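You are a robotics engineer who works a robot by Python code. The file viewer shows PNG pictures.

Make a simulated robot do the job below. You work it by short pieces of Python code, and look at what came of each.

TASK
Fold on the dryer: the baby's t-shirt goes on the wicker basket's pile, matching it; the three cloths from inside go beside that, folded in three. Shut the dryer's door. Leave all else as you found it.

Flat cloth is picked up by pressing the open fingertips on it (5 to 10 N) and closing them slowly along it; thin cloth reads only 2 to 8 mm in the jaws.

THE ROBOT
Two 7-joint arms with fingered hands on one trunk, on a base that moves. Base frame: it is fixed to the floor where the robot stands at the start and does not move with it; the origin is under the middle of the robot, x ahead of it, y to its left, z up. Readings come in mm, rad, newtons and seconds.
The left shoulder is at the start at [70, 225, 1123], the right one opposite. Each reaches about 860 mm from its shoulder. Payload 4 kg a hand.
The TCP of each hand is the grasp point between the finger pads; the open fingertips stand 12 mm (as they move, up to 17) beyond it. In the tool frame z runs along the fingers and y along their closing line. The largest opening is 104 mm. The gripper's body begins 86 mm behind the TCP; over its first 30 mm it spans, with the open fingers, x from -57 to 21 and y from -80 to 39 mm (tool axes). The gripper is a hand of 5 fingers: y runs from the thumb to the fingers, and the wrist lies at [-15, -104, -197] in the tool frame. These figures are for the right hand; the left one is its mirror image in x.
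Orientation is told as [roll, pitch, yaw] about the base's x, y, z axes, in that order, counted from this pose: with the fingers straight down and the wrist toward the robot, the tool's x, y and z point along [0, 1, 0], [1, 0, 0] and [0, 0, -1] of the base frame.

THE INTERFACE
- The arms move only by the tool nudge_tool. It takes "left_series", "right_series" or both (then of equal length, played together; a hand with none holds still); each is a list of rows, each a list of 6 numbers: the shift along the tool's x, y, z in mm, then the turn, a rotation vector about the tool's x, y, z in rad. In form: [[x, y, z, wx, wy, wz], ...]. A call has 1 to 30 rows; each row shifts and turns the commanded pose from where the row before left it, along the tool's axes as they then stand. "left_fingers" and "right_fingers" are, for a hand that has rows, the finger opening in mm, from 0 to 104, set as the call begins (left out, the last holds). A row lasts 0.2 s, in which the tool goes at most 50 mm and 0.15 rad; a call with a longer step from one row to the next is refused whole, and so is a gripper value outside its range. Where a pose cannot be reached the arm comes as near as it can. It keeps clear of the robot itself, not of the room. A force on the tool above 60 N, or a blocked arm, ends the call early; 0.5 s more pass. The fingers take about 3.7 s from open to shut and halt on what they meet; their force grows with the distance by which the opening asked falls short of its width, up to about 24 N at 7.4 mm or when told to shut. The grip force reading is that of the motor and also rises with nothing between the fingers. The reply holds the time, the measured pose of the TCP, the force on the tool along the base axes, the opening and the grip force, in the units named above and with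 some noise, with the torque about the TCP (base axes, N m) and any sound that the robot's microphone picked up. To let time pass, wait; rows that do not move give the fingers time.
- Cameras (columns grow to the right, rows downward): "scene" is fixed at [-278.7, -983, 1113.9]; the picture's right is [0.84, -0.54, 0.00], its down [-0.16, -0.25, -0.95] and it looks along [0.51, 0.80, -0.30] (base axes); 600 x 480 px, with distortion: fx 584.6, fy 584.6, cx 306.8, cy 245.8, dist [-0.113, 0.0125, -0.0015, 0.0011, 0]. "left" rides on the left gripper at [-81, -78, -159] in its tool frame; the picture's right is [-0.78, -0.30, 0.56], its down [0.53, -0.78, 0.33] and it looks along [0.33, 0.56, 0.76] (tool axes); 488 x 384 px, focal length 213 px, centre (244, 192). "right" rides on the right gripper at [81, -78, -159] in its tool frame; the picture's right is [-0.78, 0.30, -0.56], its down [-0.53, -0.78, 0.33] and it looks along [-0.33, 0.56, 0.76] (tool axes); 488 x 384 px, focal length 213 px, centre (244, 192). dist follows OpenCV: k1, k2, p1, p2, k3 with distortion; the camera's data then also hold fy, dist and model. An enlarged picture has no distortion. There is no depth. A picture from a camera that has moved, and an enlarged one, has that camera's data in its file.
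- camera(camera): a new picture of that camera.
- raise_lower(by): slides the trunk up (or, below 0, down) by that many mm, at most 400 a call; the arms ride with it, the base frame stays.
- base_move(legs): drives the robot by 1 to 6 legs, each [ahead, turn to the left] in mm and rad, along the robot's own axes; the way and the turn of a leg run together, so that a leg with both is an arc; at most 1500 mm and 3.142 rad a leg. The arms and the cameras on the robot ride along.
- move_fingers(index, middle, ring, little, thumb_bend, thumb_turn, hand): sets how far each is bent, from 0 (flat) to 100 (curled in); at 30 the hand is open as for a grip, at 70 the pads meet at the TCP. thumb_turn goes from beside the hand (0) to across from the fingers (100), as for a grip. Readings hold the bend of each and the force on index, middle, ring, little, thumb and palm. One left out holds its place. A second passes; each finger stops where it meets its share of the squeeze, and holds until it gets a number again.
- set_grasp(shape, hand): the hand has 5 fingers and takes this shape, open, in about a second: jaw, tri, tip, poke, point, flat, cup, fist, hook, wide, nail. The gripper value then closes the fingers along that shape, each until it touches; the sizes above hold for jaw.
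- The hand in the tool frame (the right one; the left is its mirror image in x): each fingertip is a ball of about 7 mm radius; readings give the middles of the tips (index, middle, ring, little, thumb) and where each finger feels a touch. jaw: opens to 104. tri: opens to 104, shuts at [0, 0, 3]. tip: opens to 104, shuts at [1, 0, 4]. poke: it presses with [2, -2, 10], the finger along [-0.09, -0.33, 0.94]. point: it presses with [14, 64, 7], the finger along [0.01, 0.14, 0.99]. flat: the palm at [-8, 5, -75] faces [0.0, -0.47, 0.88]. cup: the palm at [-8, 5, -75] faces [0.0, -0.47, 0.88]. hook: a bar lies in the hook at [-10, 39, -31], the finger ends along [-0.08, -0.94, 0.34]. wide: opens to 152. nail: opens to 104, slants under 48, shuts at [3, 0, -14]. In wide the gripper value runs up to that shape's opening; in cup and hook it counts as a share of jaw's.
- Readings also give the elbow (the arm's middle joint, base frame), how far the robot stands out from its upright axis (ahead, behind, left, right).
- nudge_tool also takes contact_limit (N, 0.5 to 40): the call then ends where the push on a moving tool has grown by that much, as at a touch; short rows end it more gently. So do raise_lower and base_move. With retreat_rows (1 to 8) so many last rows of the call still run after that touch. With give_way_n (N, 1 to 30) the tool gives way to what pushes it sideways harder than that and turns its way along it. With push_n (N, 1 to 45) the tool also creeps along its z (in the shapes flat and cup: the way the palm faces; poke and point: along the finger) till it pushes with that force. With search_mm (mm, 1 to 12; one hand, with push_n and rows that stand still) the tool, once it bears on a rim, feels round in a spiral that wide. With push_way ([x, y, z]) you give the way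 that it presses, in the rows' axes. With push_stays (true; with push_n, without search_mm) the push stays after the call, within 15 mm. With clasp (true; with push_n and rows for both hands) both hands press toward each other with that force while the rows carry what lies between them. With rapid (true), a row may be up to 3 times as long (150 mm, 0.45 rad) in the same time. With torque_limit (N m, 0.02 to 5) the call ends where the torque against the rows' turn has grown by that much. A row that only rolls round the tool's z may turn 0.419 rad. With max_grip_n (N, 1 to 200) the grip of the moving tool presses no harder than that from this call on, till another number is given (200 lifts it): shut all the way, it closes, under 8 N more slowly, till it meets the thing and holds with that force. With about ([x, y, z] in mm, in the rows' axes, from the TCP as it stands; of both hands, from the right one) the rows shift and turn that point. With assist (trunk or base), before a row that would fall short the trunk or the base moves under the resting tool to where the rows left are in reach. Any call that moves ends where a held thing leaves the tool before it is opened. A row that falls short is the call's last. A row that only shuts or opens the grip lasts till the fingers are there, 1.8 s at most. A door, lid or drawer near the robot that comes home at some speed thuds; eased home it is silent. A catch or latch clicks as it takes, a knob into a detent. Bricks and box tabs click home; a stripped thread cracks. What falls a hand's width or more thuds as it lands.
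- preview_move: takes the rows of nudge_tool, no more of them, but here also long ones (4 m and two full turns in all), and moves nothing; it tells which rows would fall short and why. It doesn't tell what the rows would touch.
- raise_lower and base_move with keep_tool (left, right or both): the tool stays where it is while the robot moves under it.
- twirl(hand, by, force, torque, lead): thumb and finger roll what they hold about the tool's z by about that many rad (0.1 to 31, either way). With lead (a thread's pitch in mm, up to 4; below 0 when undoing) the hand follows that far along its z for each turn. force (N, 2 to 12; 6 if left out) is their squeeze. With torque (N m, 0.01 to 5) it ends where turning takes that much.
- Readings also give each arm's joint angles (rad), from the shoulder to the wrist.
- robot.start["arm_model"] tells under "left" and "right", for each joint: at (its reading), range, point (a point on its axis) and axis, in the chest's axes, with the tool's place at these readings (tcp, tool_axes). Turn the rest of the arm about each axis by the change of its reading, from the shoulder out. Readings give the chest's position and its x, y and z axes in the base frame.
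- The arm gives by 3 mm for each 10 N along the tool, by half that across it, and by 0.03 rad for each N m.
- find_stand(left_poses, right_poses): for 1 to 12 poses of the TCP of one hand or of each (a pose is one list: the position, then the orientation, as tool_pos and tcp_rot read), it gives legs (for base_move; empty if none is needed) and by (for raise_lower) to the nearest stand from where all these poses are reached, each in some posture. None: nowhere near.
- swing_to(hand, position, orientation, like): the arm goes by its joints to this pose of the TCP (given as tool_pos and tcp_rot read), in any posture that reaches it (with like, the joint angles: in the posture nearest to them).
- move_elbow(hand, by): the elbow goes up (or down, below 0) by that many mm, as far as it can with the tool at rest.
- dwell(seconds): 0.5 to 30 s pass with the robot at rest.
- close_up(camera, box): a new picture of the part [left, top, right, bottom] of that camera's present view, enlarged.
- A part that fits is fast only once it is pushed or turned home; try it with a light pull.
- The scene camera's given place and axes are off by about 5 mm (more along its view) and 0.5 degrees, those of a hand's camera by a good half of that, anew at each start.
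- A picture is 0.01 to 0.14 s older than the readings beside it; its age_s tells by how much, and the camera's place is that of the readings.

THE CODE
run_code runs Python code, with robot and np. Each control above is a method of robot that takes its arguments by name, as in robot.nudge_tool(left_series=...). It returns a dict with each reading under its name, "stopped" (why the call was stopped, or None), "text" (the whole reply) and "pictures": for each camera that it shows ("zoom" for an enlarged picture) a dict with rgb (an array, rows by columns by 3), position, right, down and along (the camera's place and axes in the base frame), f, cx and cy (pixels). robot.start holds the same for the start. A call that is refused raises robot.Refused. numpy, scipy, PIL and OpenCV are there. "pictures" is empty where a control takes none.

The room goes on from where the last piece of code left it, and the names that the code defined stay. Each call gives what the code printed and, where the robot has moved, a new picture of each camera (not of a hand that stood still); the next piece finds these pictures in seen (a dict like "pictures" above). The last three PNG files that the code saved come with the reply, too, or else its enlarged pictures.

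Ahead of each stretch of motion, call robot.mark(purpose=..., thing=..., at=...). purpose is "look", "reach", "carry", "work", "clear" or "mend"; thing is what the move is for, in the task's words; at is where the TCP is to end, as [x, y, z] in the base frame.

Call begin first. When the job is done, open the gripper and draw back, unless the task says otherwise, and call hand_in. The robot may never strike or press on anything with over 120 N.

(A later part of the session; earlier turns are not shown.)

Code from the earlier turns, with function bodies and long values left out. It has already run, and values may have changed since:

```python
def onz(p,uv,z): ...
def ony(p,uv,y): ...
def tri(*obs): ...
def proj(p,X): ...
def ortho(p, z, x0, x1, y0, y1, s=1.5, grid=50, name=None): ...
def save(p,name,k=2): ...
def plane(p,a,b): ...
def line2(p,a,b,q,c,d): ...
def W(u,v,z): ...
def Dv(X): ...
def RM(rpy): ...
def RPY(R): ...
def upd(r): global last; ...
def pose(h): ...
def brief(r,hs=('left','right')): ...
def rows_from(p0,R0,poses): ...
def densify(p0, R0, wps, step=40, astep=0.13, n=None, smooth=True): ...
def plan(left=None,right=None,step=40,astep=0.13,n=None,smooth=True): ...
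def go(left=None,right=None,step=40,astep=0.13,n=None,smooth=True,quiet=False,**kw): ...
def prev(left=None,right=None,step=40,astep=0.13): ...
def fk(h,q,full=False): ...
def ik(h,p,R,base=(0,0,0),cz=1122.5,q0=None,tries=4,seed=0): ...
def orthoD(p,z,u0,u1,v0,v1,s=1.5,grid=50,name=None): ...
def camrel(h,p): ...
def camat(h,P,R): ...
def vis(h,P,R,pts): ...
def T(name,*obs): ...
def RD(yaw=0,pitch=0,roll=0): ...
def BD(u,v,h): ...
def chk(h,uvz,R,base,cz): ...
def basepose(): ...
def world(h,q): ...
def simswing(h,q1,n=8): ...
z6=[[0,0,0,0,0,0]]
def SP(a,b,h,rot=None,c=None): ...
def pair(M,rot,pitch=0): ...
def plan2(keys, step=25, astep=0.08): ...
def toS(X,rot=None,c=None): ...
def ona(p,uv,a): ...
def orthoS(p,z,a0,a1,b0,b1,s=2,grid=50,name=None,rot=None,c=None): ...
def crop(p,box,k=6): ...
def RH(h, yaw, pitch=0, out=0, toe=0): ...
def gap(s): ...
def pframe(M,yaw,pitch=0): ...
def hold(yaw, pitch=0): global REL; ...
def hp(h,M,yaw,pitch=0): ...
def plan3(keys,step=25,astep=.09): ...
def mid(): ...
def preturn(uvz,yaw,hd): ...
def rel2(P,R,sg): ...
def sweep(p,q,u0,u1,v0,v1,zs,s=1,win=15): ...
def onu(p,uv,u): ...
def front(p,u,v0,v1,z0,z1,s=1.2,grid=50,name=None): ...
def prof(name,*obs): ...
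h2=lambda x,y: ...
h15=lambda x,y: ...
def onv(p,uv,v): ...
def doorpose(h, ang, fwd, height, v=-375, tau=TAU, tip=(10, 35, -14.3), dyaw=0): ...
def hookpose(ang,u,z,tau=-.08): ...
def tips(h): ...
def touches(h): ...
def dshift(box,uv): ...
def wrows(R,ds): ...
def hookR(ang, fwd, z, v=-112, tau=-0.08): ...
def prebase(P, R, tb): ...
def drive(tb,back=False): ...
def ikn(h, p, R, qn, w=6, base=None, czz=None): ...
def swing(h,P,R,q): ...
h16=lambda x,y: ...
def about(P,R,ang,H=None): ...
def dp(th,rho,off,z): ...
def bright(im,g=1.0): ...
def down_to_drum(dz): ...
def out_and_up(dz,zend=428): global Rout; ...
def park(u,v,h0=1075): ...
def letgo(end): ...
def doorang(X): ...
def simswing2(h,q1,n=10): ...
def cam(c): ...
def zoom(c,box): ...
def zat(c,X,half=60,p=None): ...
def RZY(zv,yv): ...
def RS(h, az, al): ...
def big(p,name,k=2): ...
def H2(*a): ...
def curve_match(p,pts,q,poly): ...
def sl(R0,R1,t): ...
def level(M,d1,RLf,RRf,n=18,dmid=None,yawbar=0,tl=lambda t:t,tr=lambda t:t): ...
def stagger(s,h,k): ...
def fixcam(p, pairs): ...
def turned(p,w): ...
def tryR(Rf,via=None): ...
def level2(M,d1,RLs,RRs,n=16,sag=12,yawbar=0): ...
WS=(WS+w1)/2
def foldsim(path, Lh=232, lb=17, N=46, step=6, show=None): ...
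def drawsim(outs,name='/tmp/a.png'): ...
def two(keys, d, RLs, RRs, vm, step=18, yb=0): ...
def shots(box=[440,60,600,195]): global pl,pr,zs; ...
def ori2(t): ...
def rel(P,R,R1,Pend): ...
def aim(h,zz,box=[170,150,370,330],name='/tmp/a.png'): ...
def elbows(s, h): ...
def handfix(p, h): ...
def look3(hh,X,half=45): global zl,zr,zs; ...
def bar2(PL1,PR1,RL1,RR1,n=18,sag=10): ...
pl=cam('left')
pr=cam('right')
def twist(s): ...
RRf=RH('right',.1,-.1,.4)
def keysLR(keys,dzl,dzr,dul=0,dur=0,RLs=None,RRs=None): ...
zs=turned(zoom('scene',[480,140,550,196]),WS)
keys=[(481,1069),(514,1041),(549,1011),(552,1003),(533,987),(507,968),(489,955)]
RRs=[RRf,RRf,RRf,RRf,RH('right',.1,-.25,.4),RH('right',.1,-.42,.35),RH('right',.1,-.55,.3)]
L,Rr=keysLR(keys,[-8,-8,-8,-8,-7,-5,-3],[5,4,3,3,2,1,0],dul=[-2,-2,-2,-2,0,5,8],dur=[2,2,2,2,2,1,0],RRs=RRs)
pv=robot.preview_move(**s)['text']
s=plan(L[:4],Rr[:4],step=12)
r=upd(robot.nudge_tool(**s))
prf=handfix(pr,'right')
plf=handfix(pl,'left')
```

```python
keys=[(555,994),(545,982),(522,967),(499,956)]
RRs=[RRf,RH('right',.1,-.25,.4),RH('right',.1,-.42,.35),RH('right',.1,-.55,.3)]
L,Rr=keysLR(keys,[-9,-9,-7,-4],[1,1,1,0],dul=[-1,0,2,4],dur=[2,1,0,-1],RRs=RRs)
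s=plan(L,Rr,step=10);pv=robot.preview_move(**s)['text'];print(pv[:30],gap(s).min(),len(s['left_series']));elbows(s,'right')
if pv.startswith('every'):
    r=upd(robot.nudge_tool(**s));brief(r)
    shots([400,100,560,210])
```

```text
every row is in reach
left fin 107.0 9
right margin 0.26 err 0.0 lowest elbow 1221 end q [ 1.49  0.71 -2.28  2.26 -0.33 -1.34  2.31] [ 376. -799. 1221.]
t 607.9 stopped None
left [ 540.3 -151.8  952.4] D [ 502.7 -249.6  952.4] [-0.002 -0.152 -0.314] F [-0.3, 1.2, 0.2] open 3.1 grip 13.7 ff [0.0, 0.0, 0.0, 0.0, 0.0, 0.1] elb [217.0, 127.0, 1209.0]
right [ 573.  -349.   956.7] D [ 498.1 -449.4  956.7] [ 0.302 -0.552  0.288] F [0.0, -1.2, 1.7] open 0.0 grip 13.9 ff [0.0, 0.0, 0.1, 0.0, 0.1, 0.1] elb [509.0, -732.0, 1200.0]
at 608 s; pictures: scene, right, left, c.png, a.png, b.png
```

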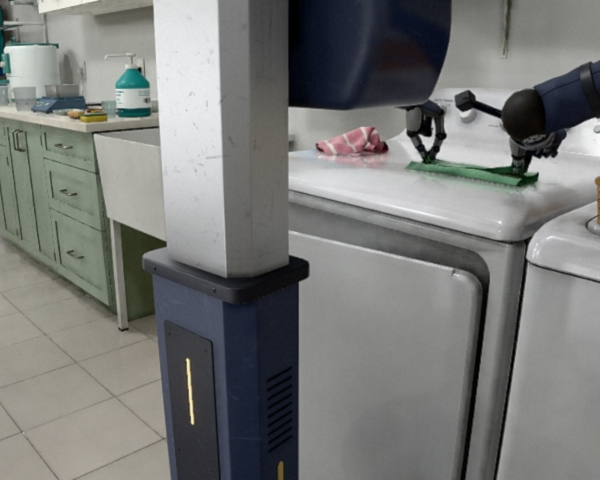

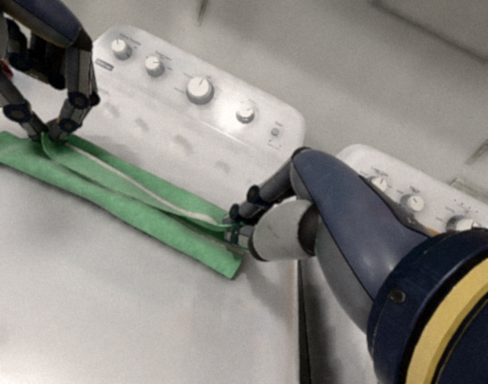

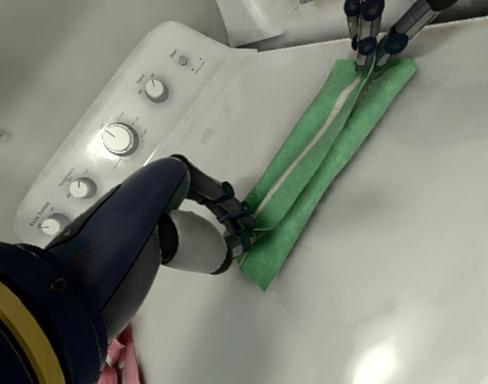

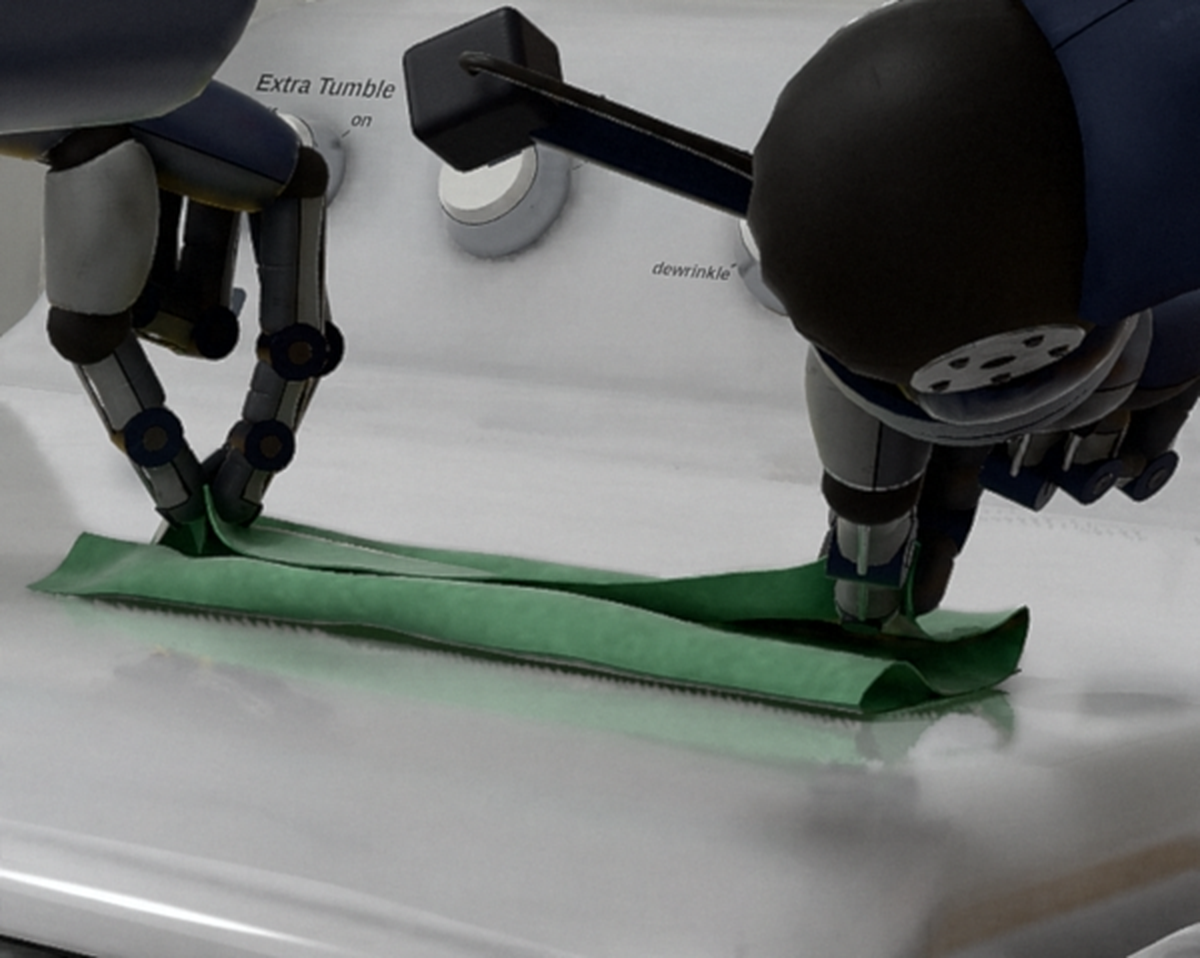

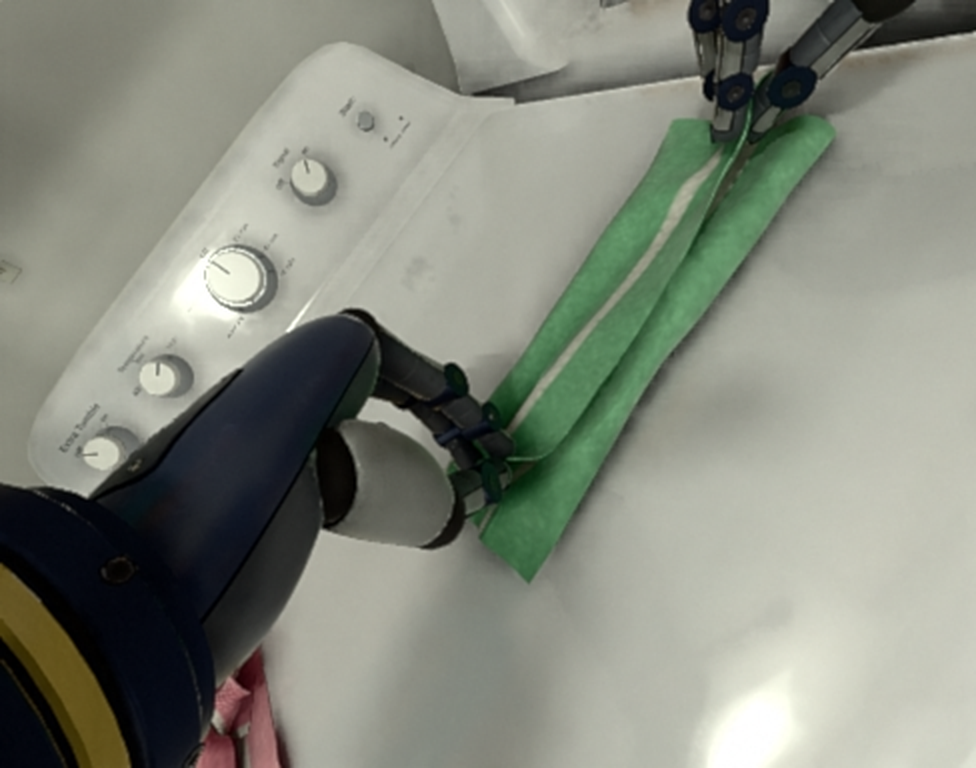

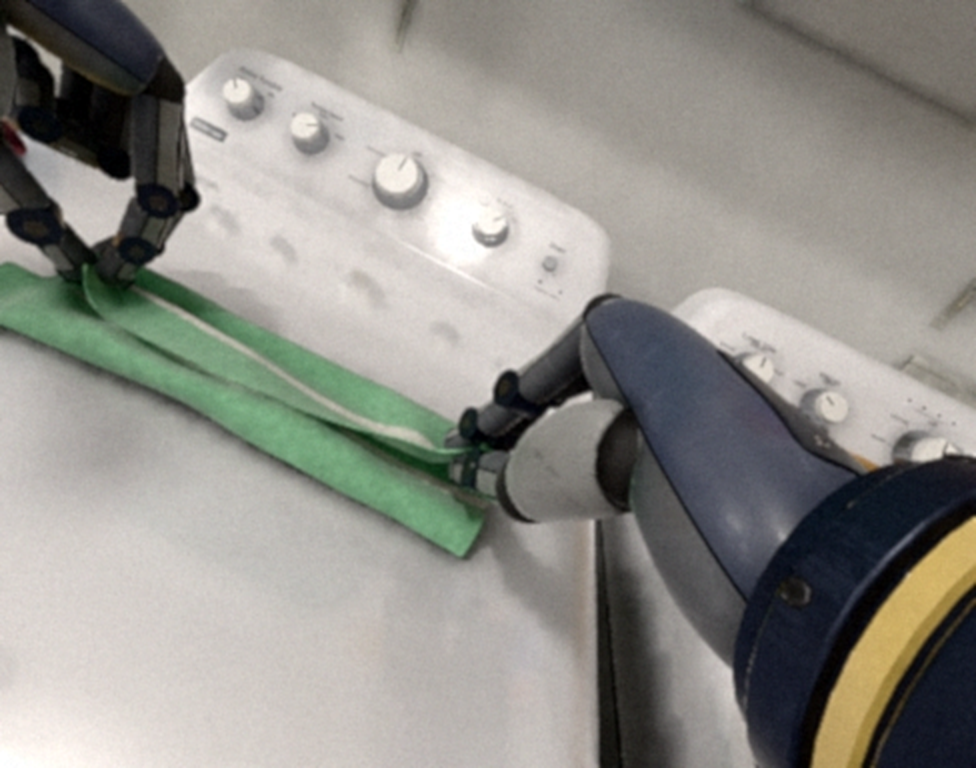

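```python
prf=handfix(pr,'right');plf=handfix(pl,'left')
T('fold2 R',(zs,H2(1027,607)),(plf,H2(674,121)))
print('fold2');curve_match(plf,[(650,170),(600,240),(545,325),(500,390)],prf,[(143,268),(200,295),(270,335),(330,362),(390,392),(440,420)])
print('top edge');curve_match(plf,[(715,190),(680,260),(630,345),(585,405),(550,450)],prf,[(85,290),(100,315),(150,342),(210,378),(280,402),(340,428),(400,445),(440,456)])
print('fold1',[Dv(onz(plf,H2(*p),928)).round() for p in [(835,130),(750,255),(660,365),(530,581)]])
```

```text
fold2 R D [ 548.3 -460.6  942.6] [1.9, 1.9]
fold2
(650, 170) [ 539.3 -424.9  940.1] [1.4, 1.4]
(600, 240) [ 544.5 -380.8  937. ] [0.1, 0.1]
(545, 325) [ 539.6 -323.4  938.2] [0.1, 0.1]
(500, 390) [ 531.1 -280.3  945.6] [0.0, 0.0]
top edge
(715, 190) [ 493.5 -410.7  944.2] [0.1, 0.1]
(680, 260) [ 489.4 -374.5  941. ] [0.1, 0.1]
(630, 345) [ 489.4 -331.   935. ] [0.0, 0.0]
(585, 405) [ 488.8 -296.2  937.3] [0.0, 0.0]
(550, 450) [ 485.4 -270.7  944.1] [0.0, 0.0]
fold1 [array([ 471., -460.,  928.]), array([ 470., -391.,  928.]), array([ 475., -330.,  928.]), array([ 467., -221.,  928.])]
at 608 s; pictures: none, as the robot has not moved
```

```python
(PL,RL),(PR,RR)=pose('left'),pose('right')
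s=plan([(W(492,-250,954),RL)],[(W(484,-449,957),RR)],n=2)
r=upd(robot.nudge_tool(**s));brief(r)
(PL,RL),(PR,RR)=pose('left'),pose('right')
vc=-342;dh=85
def rel2(P,R,R1,Pend):
    ps=[(P+W(0,0,1),R),(P+W(-1,0,3),R),(P+W(-2,0,5),R),(P+W(-5,0,9),R),(P+W(-10,0,17),R),(P+W(-16,0,28),sl(R,R1,.1))]
    Q=ps[-1][0]
    for t in(.25,.5,.75,1): ps.append((Q+(Pend-Q)*t+W(0,0,6*np.sin(np.pi*t)),sl(R,R1,.1+.9*t)))
    return rows_from(P,R,ps)
RLc=RH('left',0,0,.05,.35);RRc=RH('right',0,0,.05,.35)
s={'left_series':rel2(PL,RL,RLc,W(474,vc+dh,1000)),'right_series':rel2(PR,RR,RRc,W(474,vc-dh,1000))}
print(np.abs(np.array(s['right_series'])[:,3:]).max(),np.linalg.norm(np.array(s['right_series'])[:,3:],axis=1).max())
pv=robot.preview_move(**s)['text'];print(pv[:30],gap(s));elbows(s,'right')
```

```text
t 608.9 stopped None
left [ 530.3 -154.6  954. ] D [ 492.3 -250.5  954. ] [-0.002 -0.152 -0.314] F [0.1, 1.4, 2.9] open 3.1 grip 13.7 ff [0.0, 0.1, 0.0, 0.0, 0.0, 0.0] elb [211.0, 129.0, 1208.0]
right [ 559.  -351.5  956.1] D [ 483.9 -449.3  956.1] [ 0.302 -0.55   0.288] F [1.1, -2.3, 1.3] open 0.0 grip 14.0 ff [0.0, 0.0, 0.0, 0.0, 0.0, 0.1] elb [509.0, -730.0, 1197.0]
0.13091087678841704 0.14051530333994483
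every row is in reach
left fin [109. 109. 109. 109. 109. 104.  84.  63.  42.  21.]
right margin 0.12 err 0.0 lowest elbow 1199 end q [ 1.67  0.67 -1.89  2.2   0.81 -1.16  1.53] [ 385. -786. 1276.]
at 609 s; pictures: scene, right, left
```

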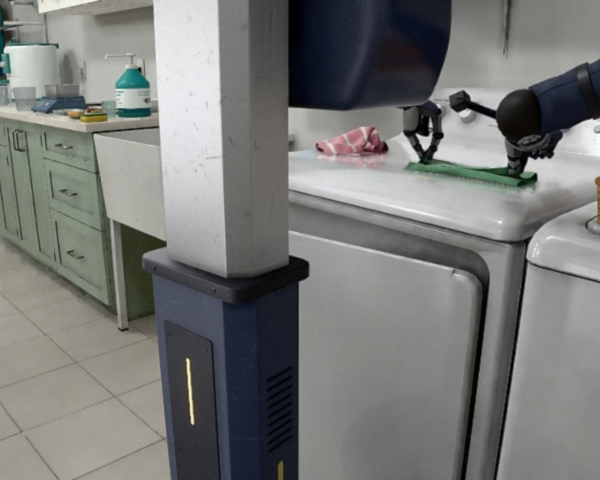

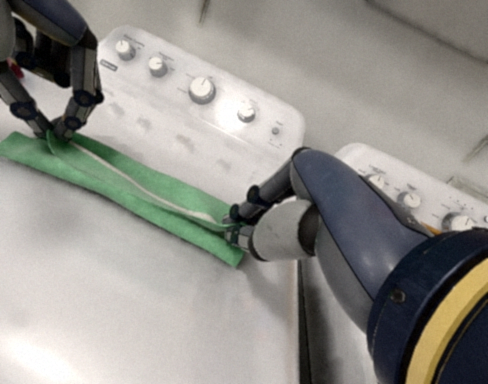

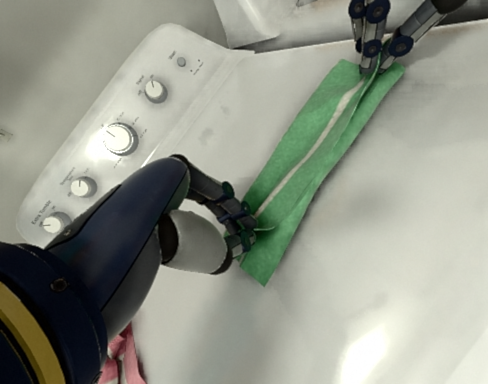

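```python
if pv.startswith('every') and gap(s).min()>10:
    robot.mark(purpose='clear',thing='green cloth',at=list(W(474,vc,1000)))
    r=upd(robot.nudge_tool(**s,left_fingers=42,right_fingers=42));brief(r)
    shots([395,130,555,210])
    big({'rgb':np.array(orthoD(handfix(pl,'left'),932,420,620,-500,-180,3,50))},'/tmp/a.png',1) if False else None
```

```text
t 611.4 stopped None
left [ 513.2 -164.3 1000.2] D [ 473.7 -256.8 1000.2] [-0.052  0.007 -0.161] F [0.5, 0.4, 1.1] open 40.9 grip 0.1 ff [0.1, 0.0, 0.0, 0.1, 0.1, 0.0] elb [231.0, 124.0, 1240.0]
right [ 544.5 -331.4 1000.9] D [ 473.4 -426.9 1000.9] [ 0.047 -0.002  0.536] F [-0.7, -2.3, 0.3] open 43.6 grip 0.1 ff [0.0, 0.0, 0.0, 0.0, 0.0, 0.0] elb [524.0, -685.0, 1321.0]
at 611 s; pictures: scene, right, left, c.png, a.png, b.png
```

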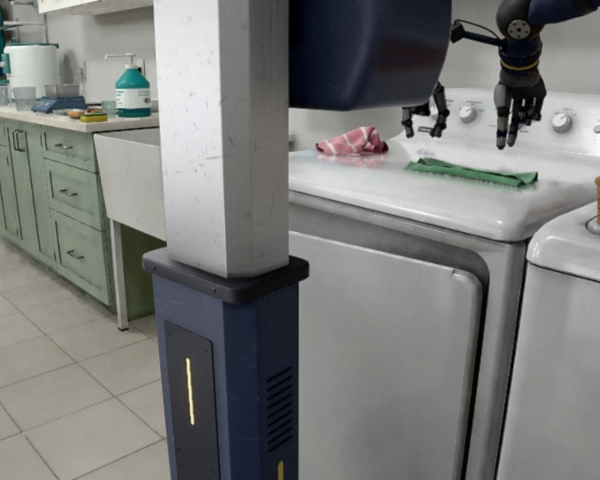

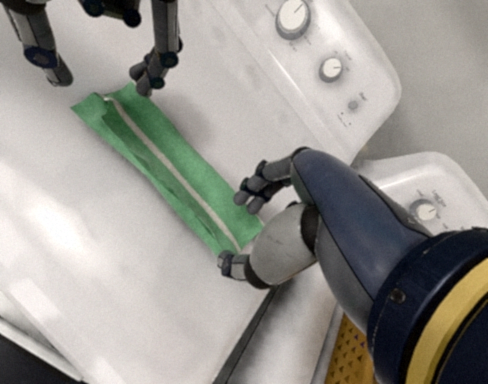

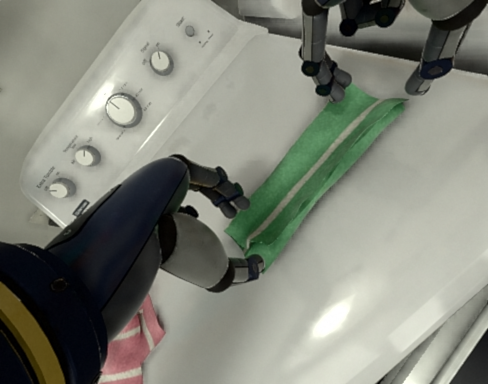

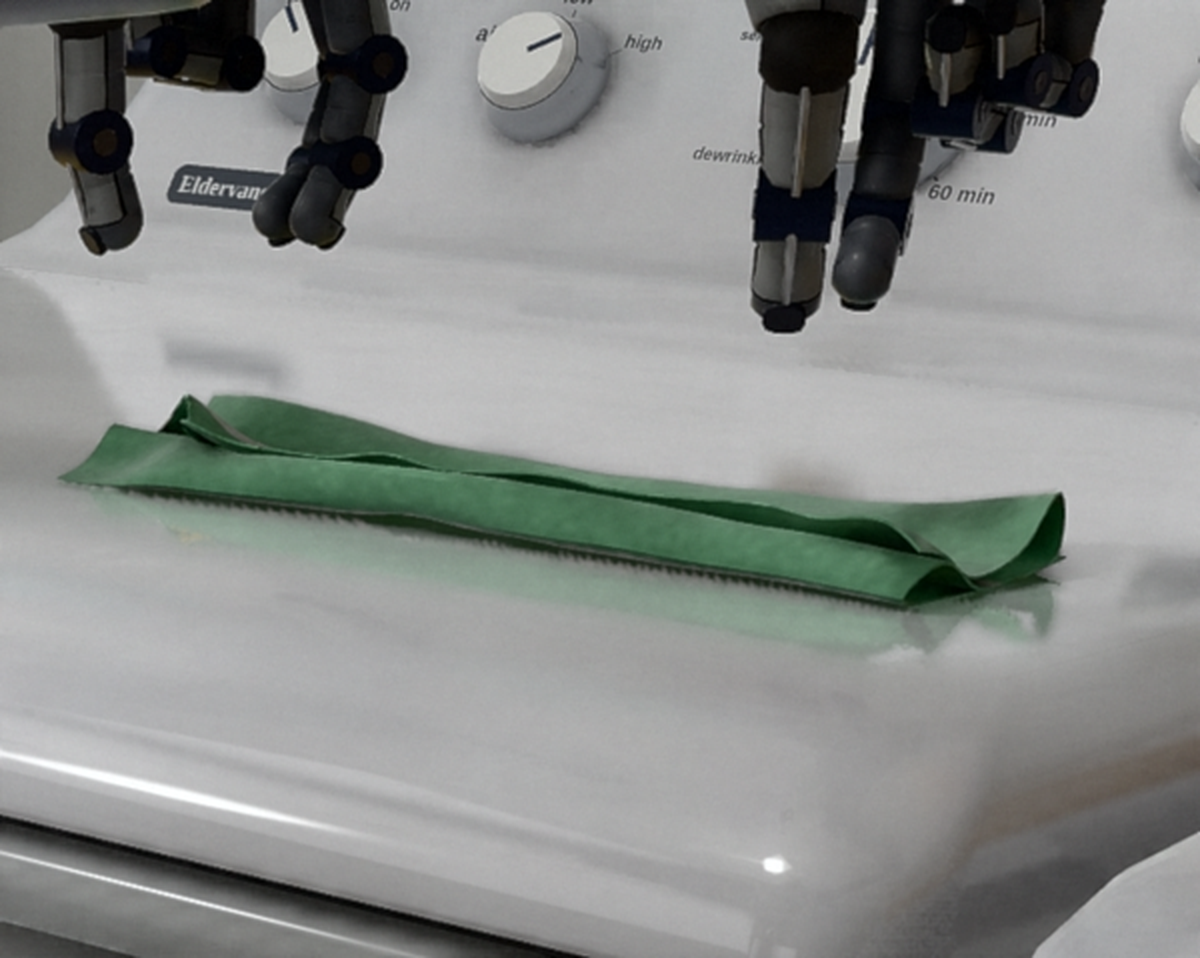

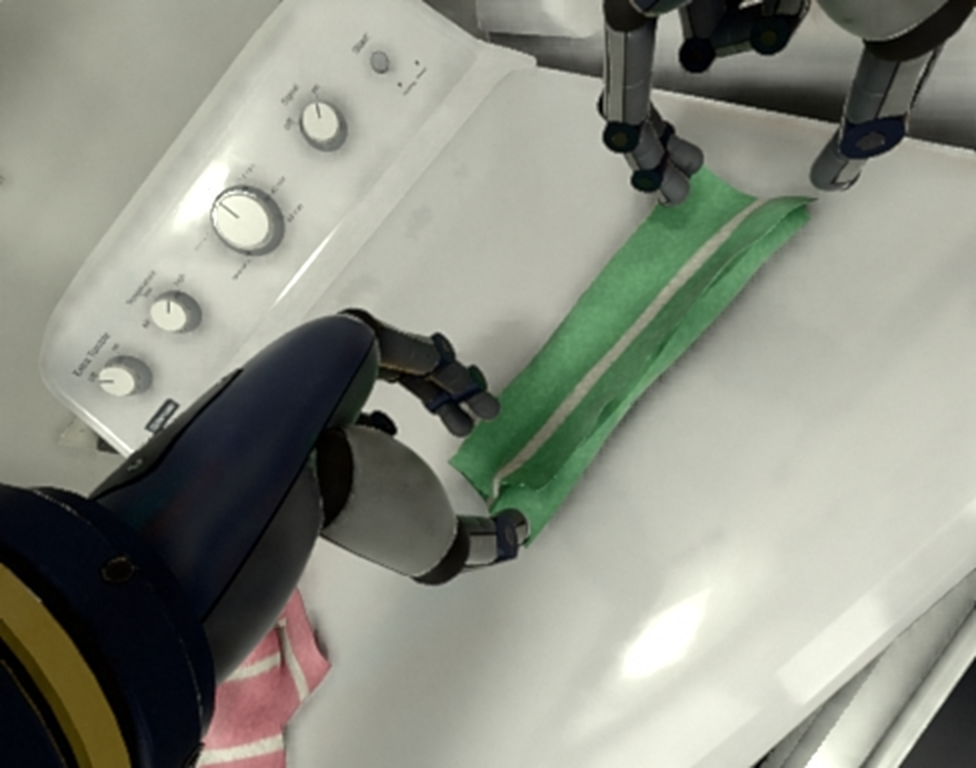

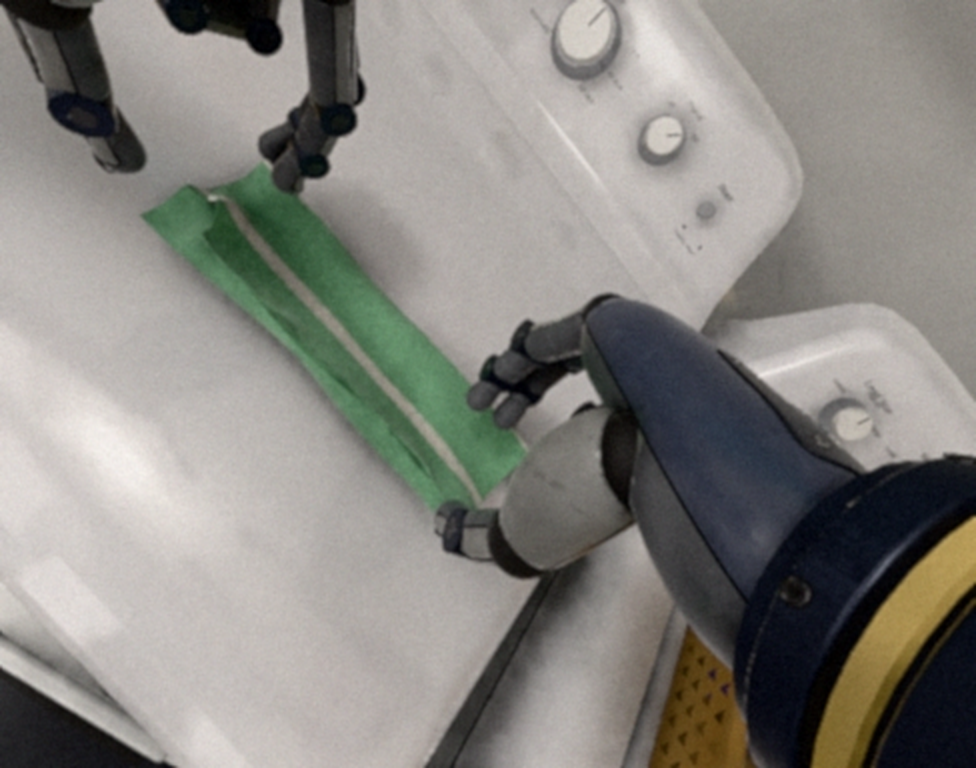

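```python
zr=handfix(zoom('right',[60,70,160,150]),'right');big(zr,'/tmp/b.png')
zs=turned(zoom('scene',[400,145,450,185]),WS);big(zs,'/tmp/c.png')
zl=handfix(zoom('left',[210,70,430,290]),'left')
orthoD(zl,932,430,590,-490,-190,3,25,'/tmp/a.png')
```

```text
at 611 s; pictures: b.png, c.png, a.png
```

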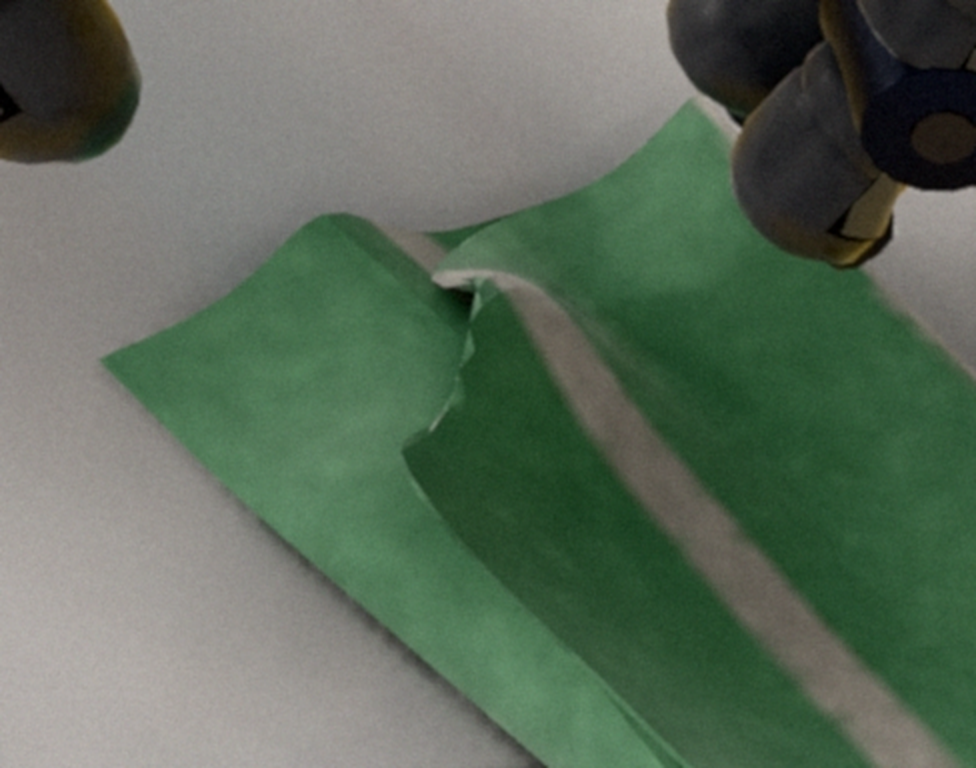

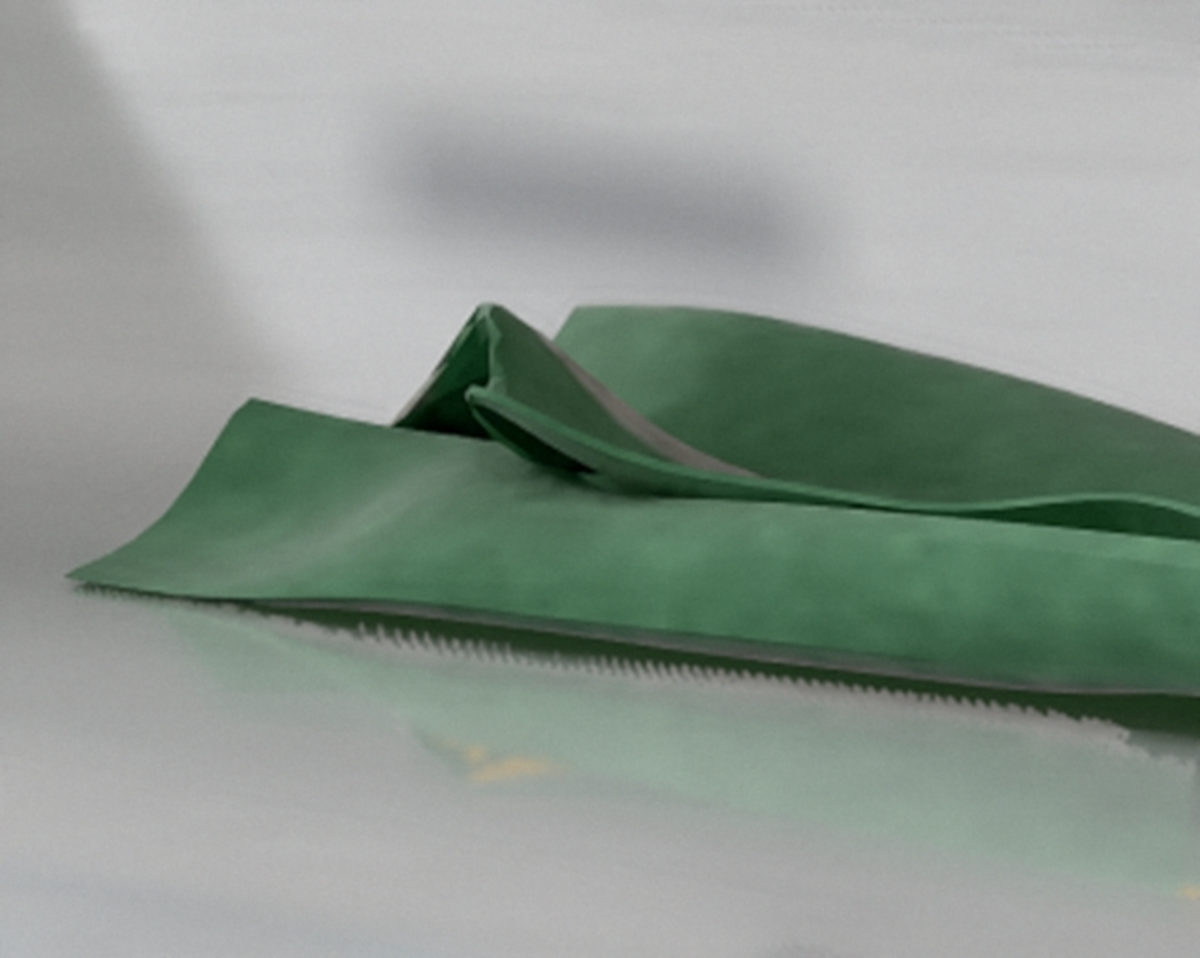

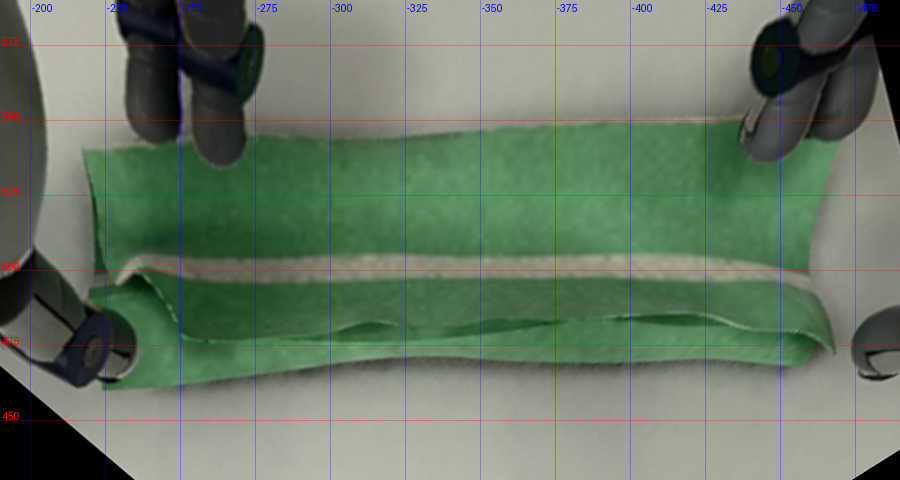

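```python
PLt=W(475,-254,948);PRt=W(478,-430,948)
s=plan([(PLt,RLc)],[(PRt,RRc)],step=18)
pv=robot.preview_move(**s)['text'];print(pv[:30],gap(s).min())
if pv.startswith('every') and gap(s).min()>10:
    robot.mark(purpose='reach',thing='green cloth',at=list((PLt+PRt)/2))
    r=upd(robot.nudge_tool(**s))
    rows=[[0,0,2,0,0,0]]*3+z6*6
    r=upd(robot.nudge_tool(left_series=rows,right_series=rows,push_n=8));brief(r);print(tips('left')[[0,1,4]],tips('right')[[0,1,4]])
    shots([395,130,555,210])
```

```text
every row is in reach
left fin 22.0
t 615.0 stopped None
left [ 514.2 -162.4  936.3] D [ 475.  -255.2  936.3] [-0.047 -0.012 -0.162] F [0.4, 2.3, 6.6] open 42.4 grip 0.0 ff [0.0, 0.0, 0.0, 0.1, 1.1, 0.0] elb [231.0, 119.0, 1203.0]
right [ 550.2 -332.4  938. ] D [ 478.8 -428.9  938. ] [ 0.047 -0.01   0.536] F [0.8, -2.3, 8.8] open 43.2 grip 0.1 ff [0.0, 0.1, 0.1, 0.0, 0.0, 0.1] elb [532.0, -677.0, 1276.0]
[[ 498.6 -273.8  934.6]
 [ 504.7 -256.9  933.3]
 [ 447.7 -244.3  933.3]] [[ 502.3 -411.6  934.1]
 [ 506.8 -428.4  933.5]
 [ 451.9 -439.4  934.9]]
at 615 s; pictures: scene, right, left, c.png, a.png, b.png
```

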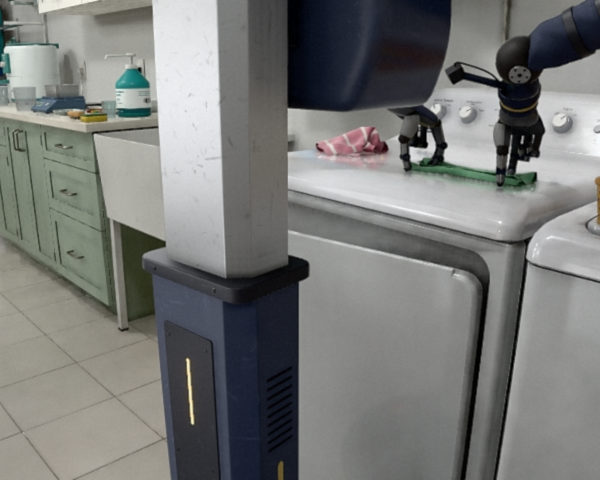

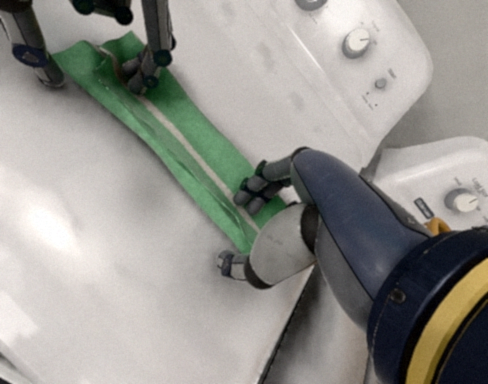

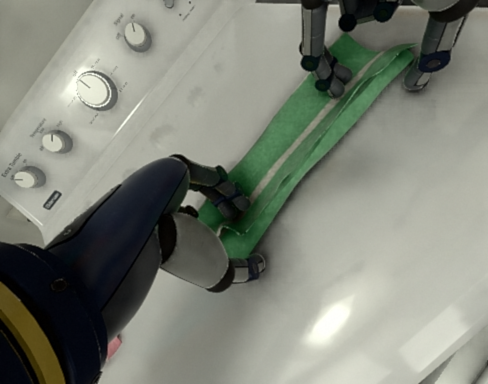

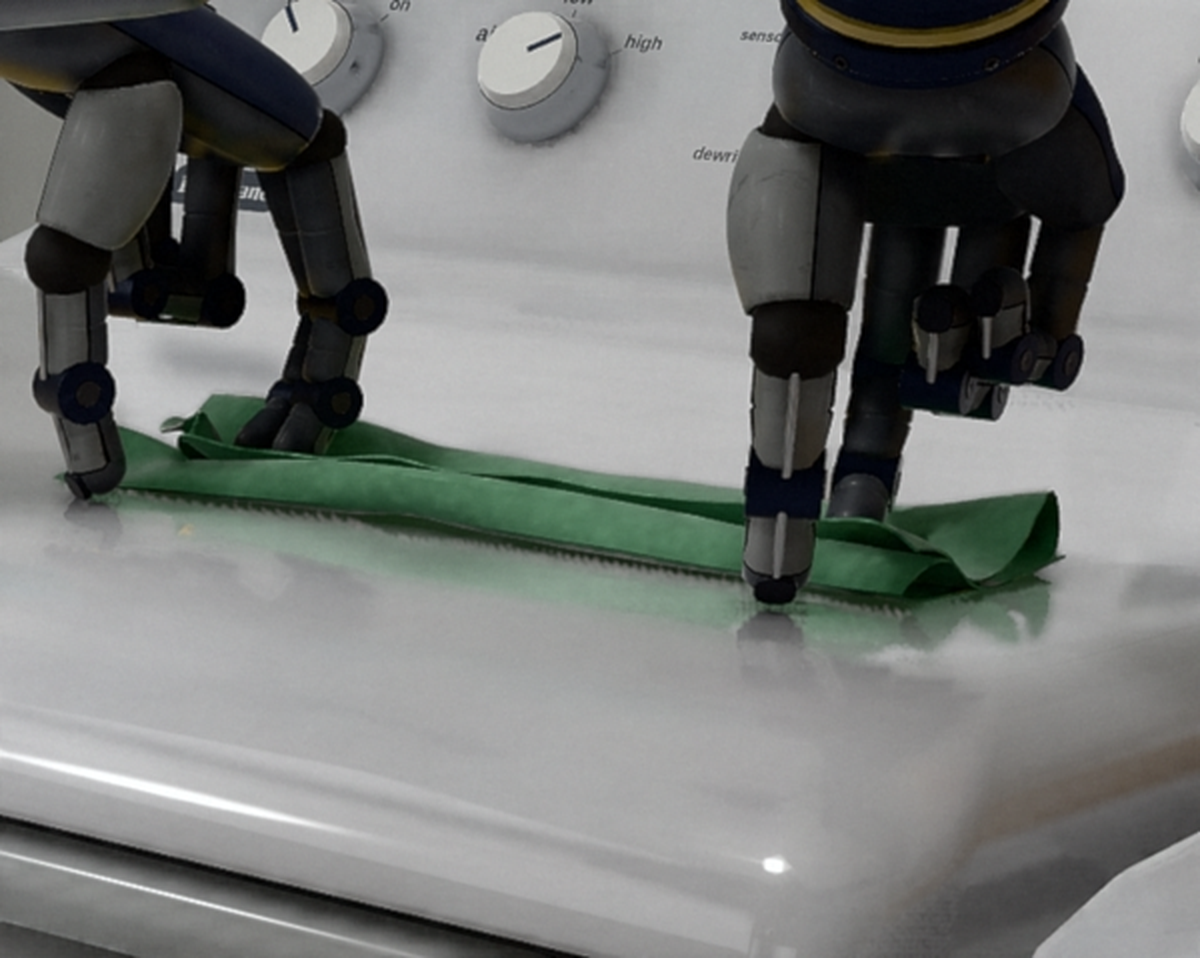

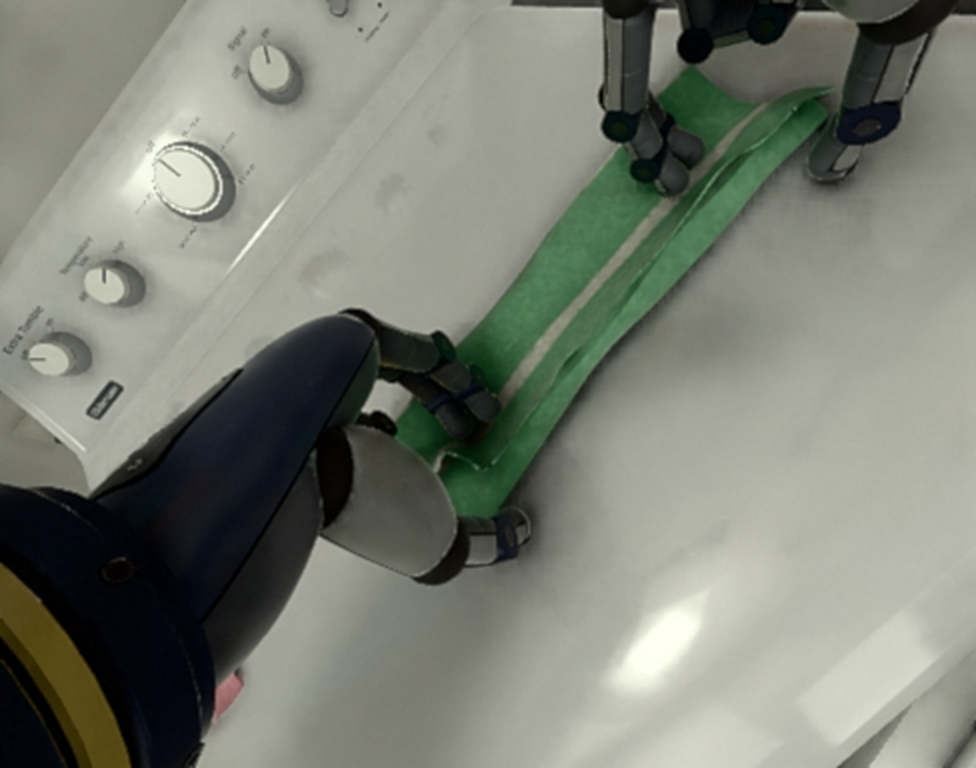

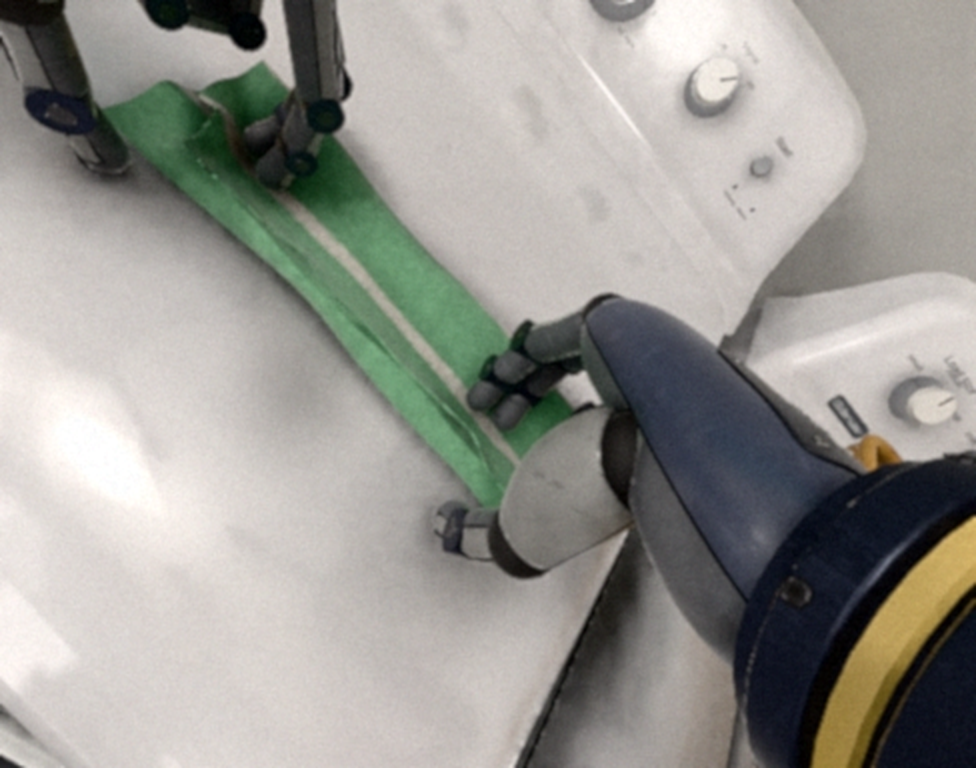

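```python
robot.mark(purpose='work',thing='green cloth',at=list(W(486,-342,937)))
rows=[[0,1.5,0,0,0,0]]*7+z6*3
r=upd(robot.nudge_tool(left_series=rows,right_series=rows,push_n=8,left_fingers=0,right_fingers=0,max_grip_n=14));brief(r);print(tips('left')[[0,1,4]],tips('right')[[0,1,4]])
shots([395,130,555,210])
```

```text
t 617.5 stopped None
left [ 524.  -165.1  936.9] D [ 484.2 -259.6  936.9] [-0.049 -0.009 -0.164] F [0.1, -1.1, 7.0] open 0.0 grip 14.1 ff [0.0, 0.0, 0.0, 0.1, 0.1, 0.0] elb [238.0, 115.0, 1203.0]
right [ 557.  -326.1  938.6] D [ 486.7 -424.   938.6] [ 0.052 -0.002  0.538] F [-2.8, -2.5, 7.6] open 0.0 grip 14.0 ff [0.0, 0.0, 0.0, 0.0, 0.1, 0.0] elb [533.0, -672.0, 1277.0]
[[ 483.7 -269.4  933.4]
 [ 489.5 -253.2  932.3]
 [ 473.6 -256.8  932.8]] [[ 485.1 -414.7  935. ]
 [ 494.4 -430.5  933.5]
 [ 475.6 -426.6  934.6]]
at 618 s; pictures: scene, right, left, c.png, a.png, b.png
```

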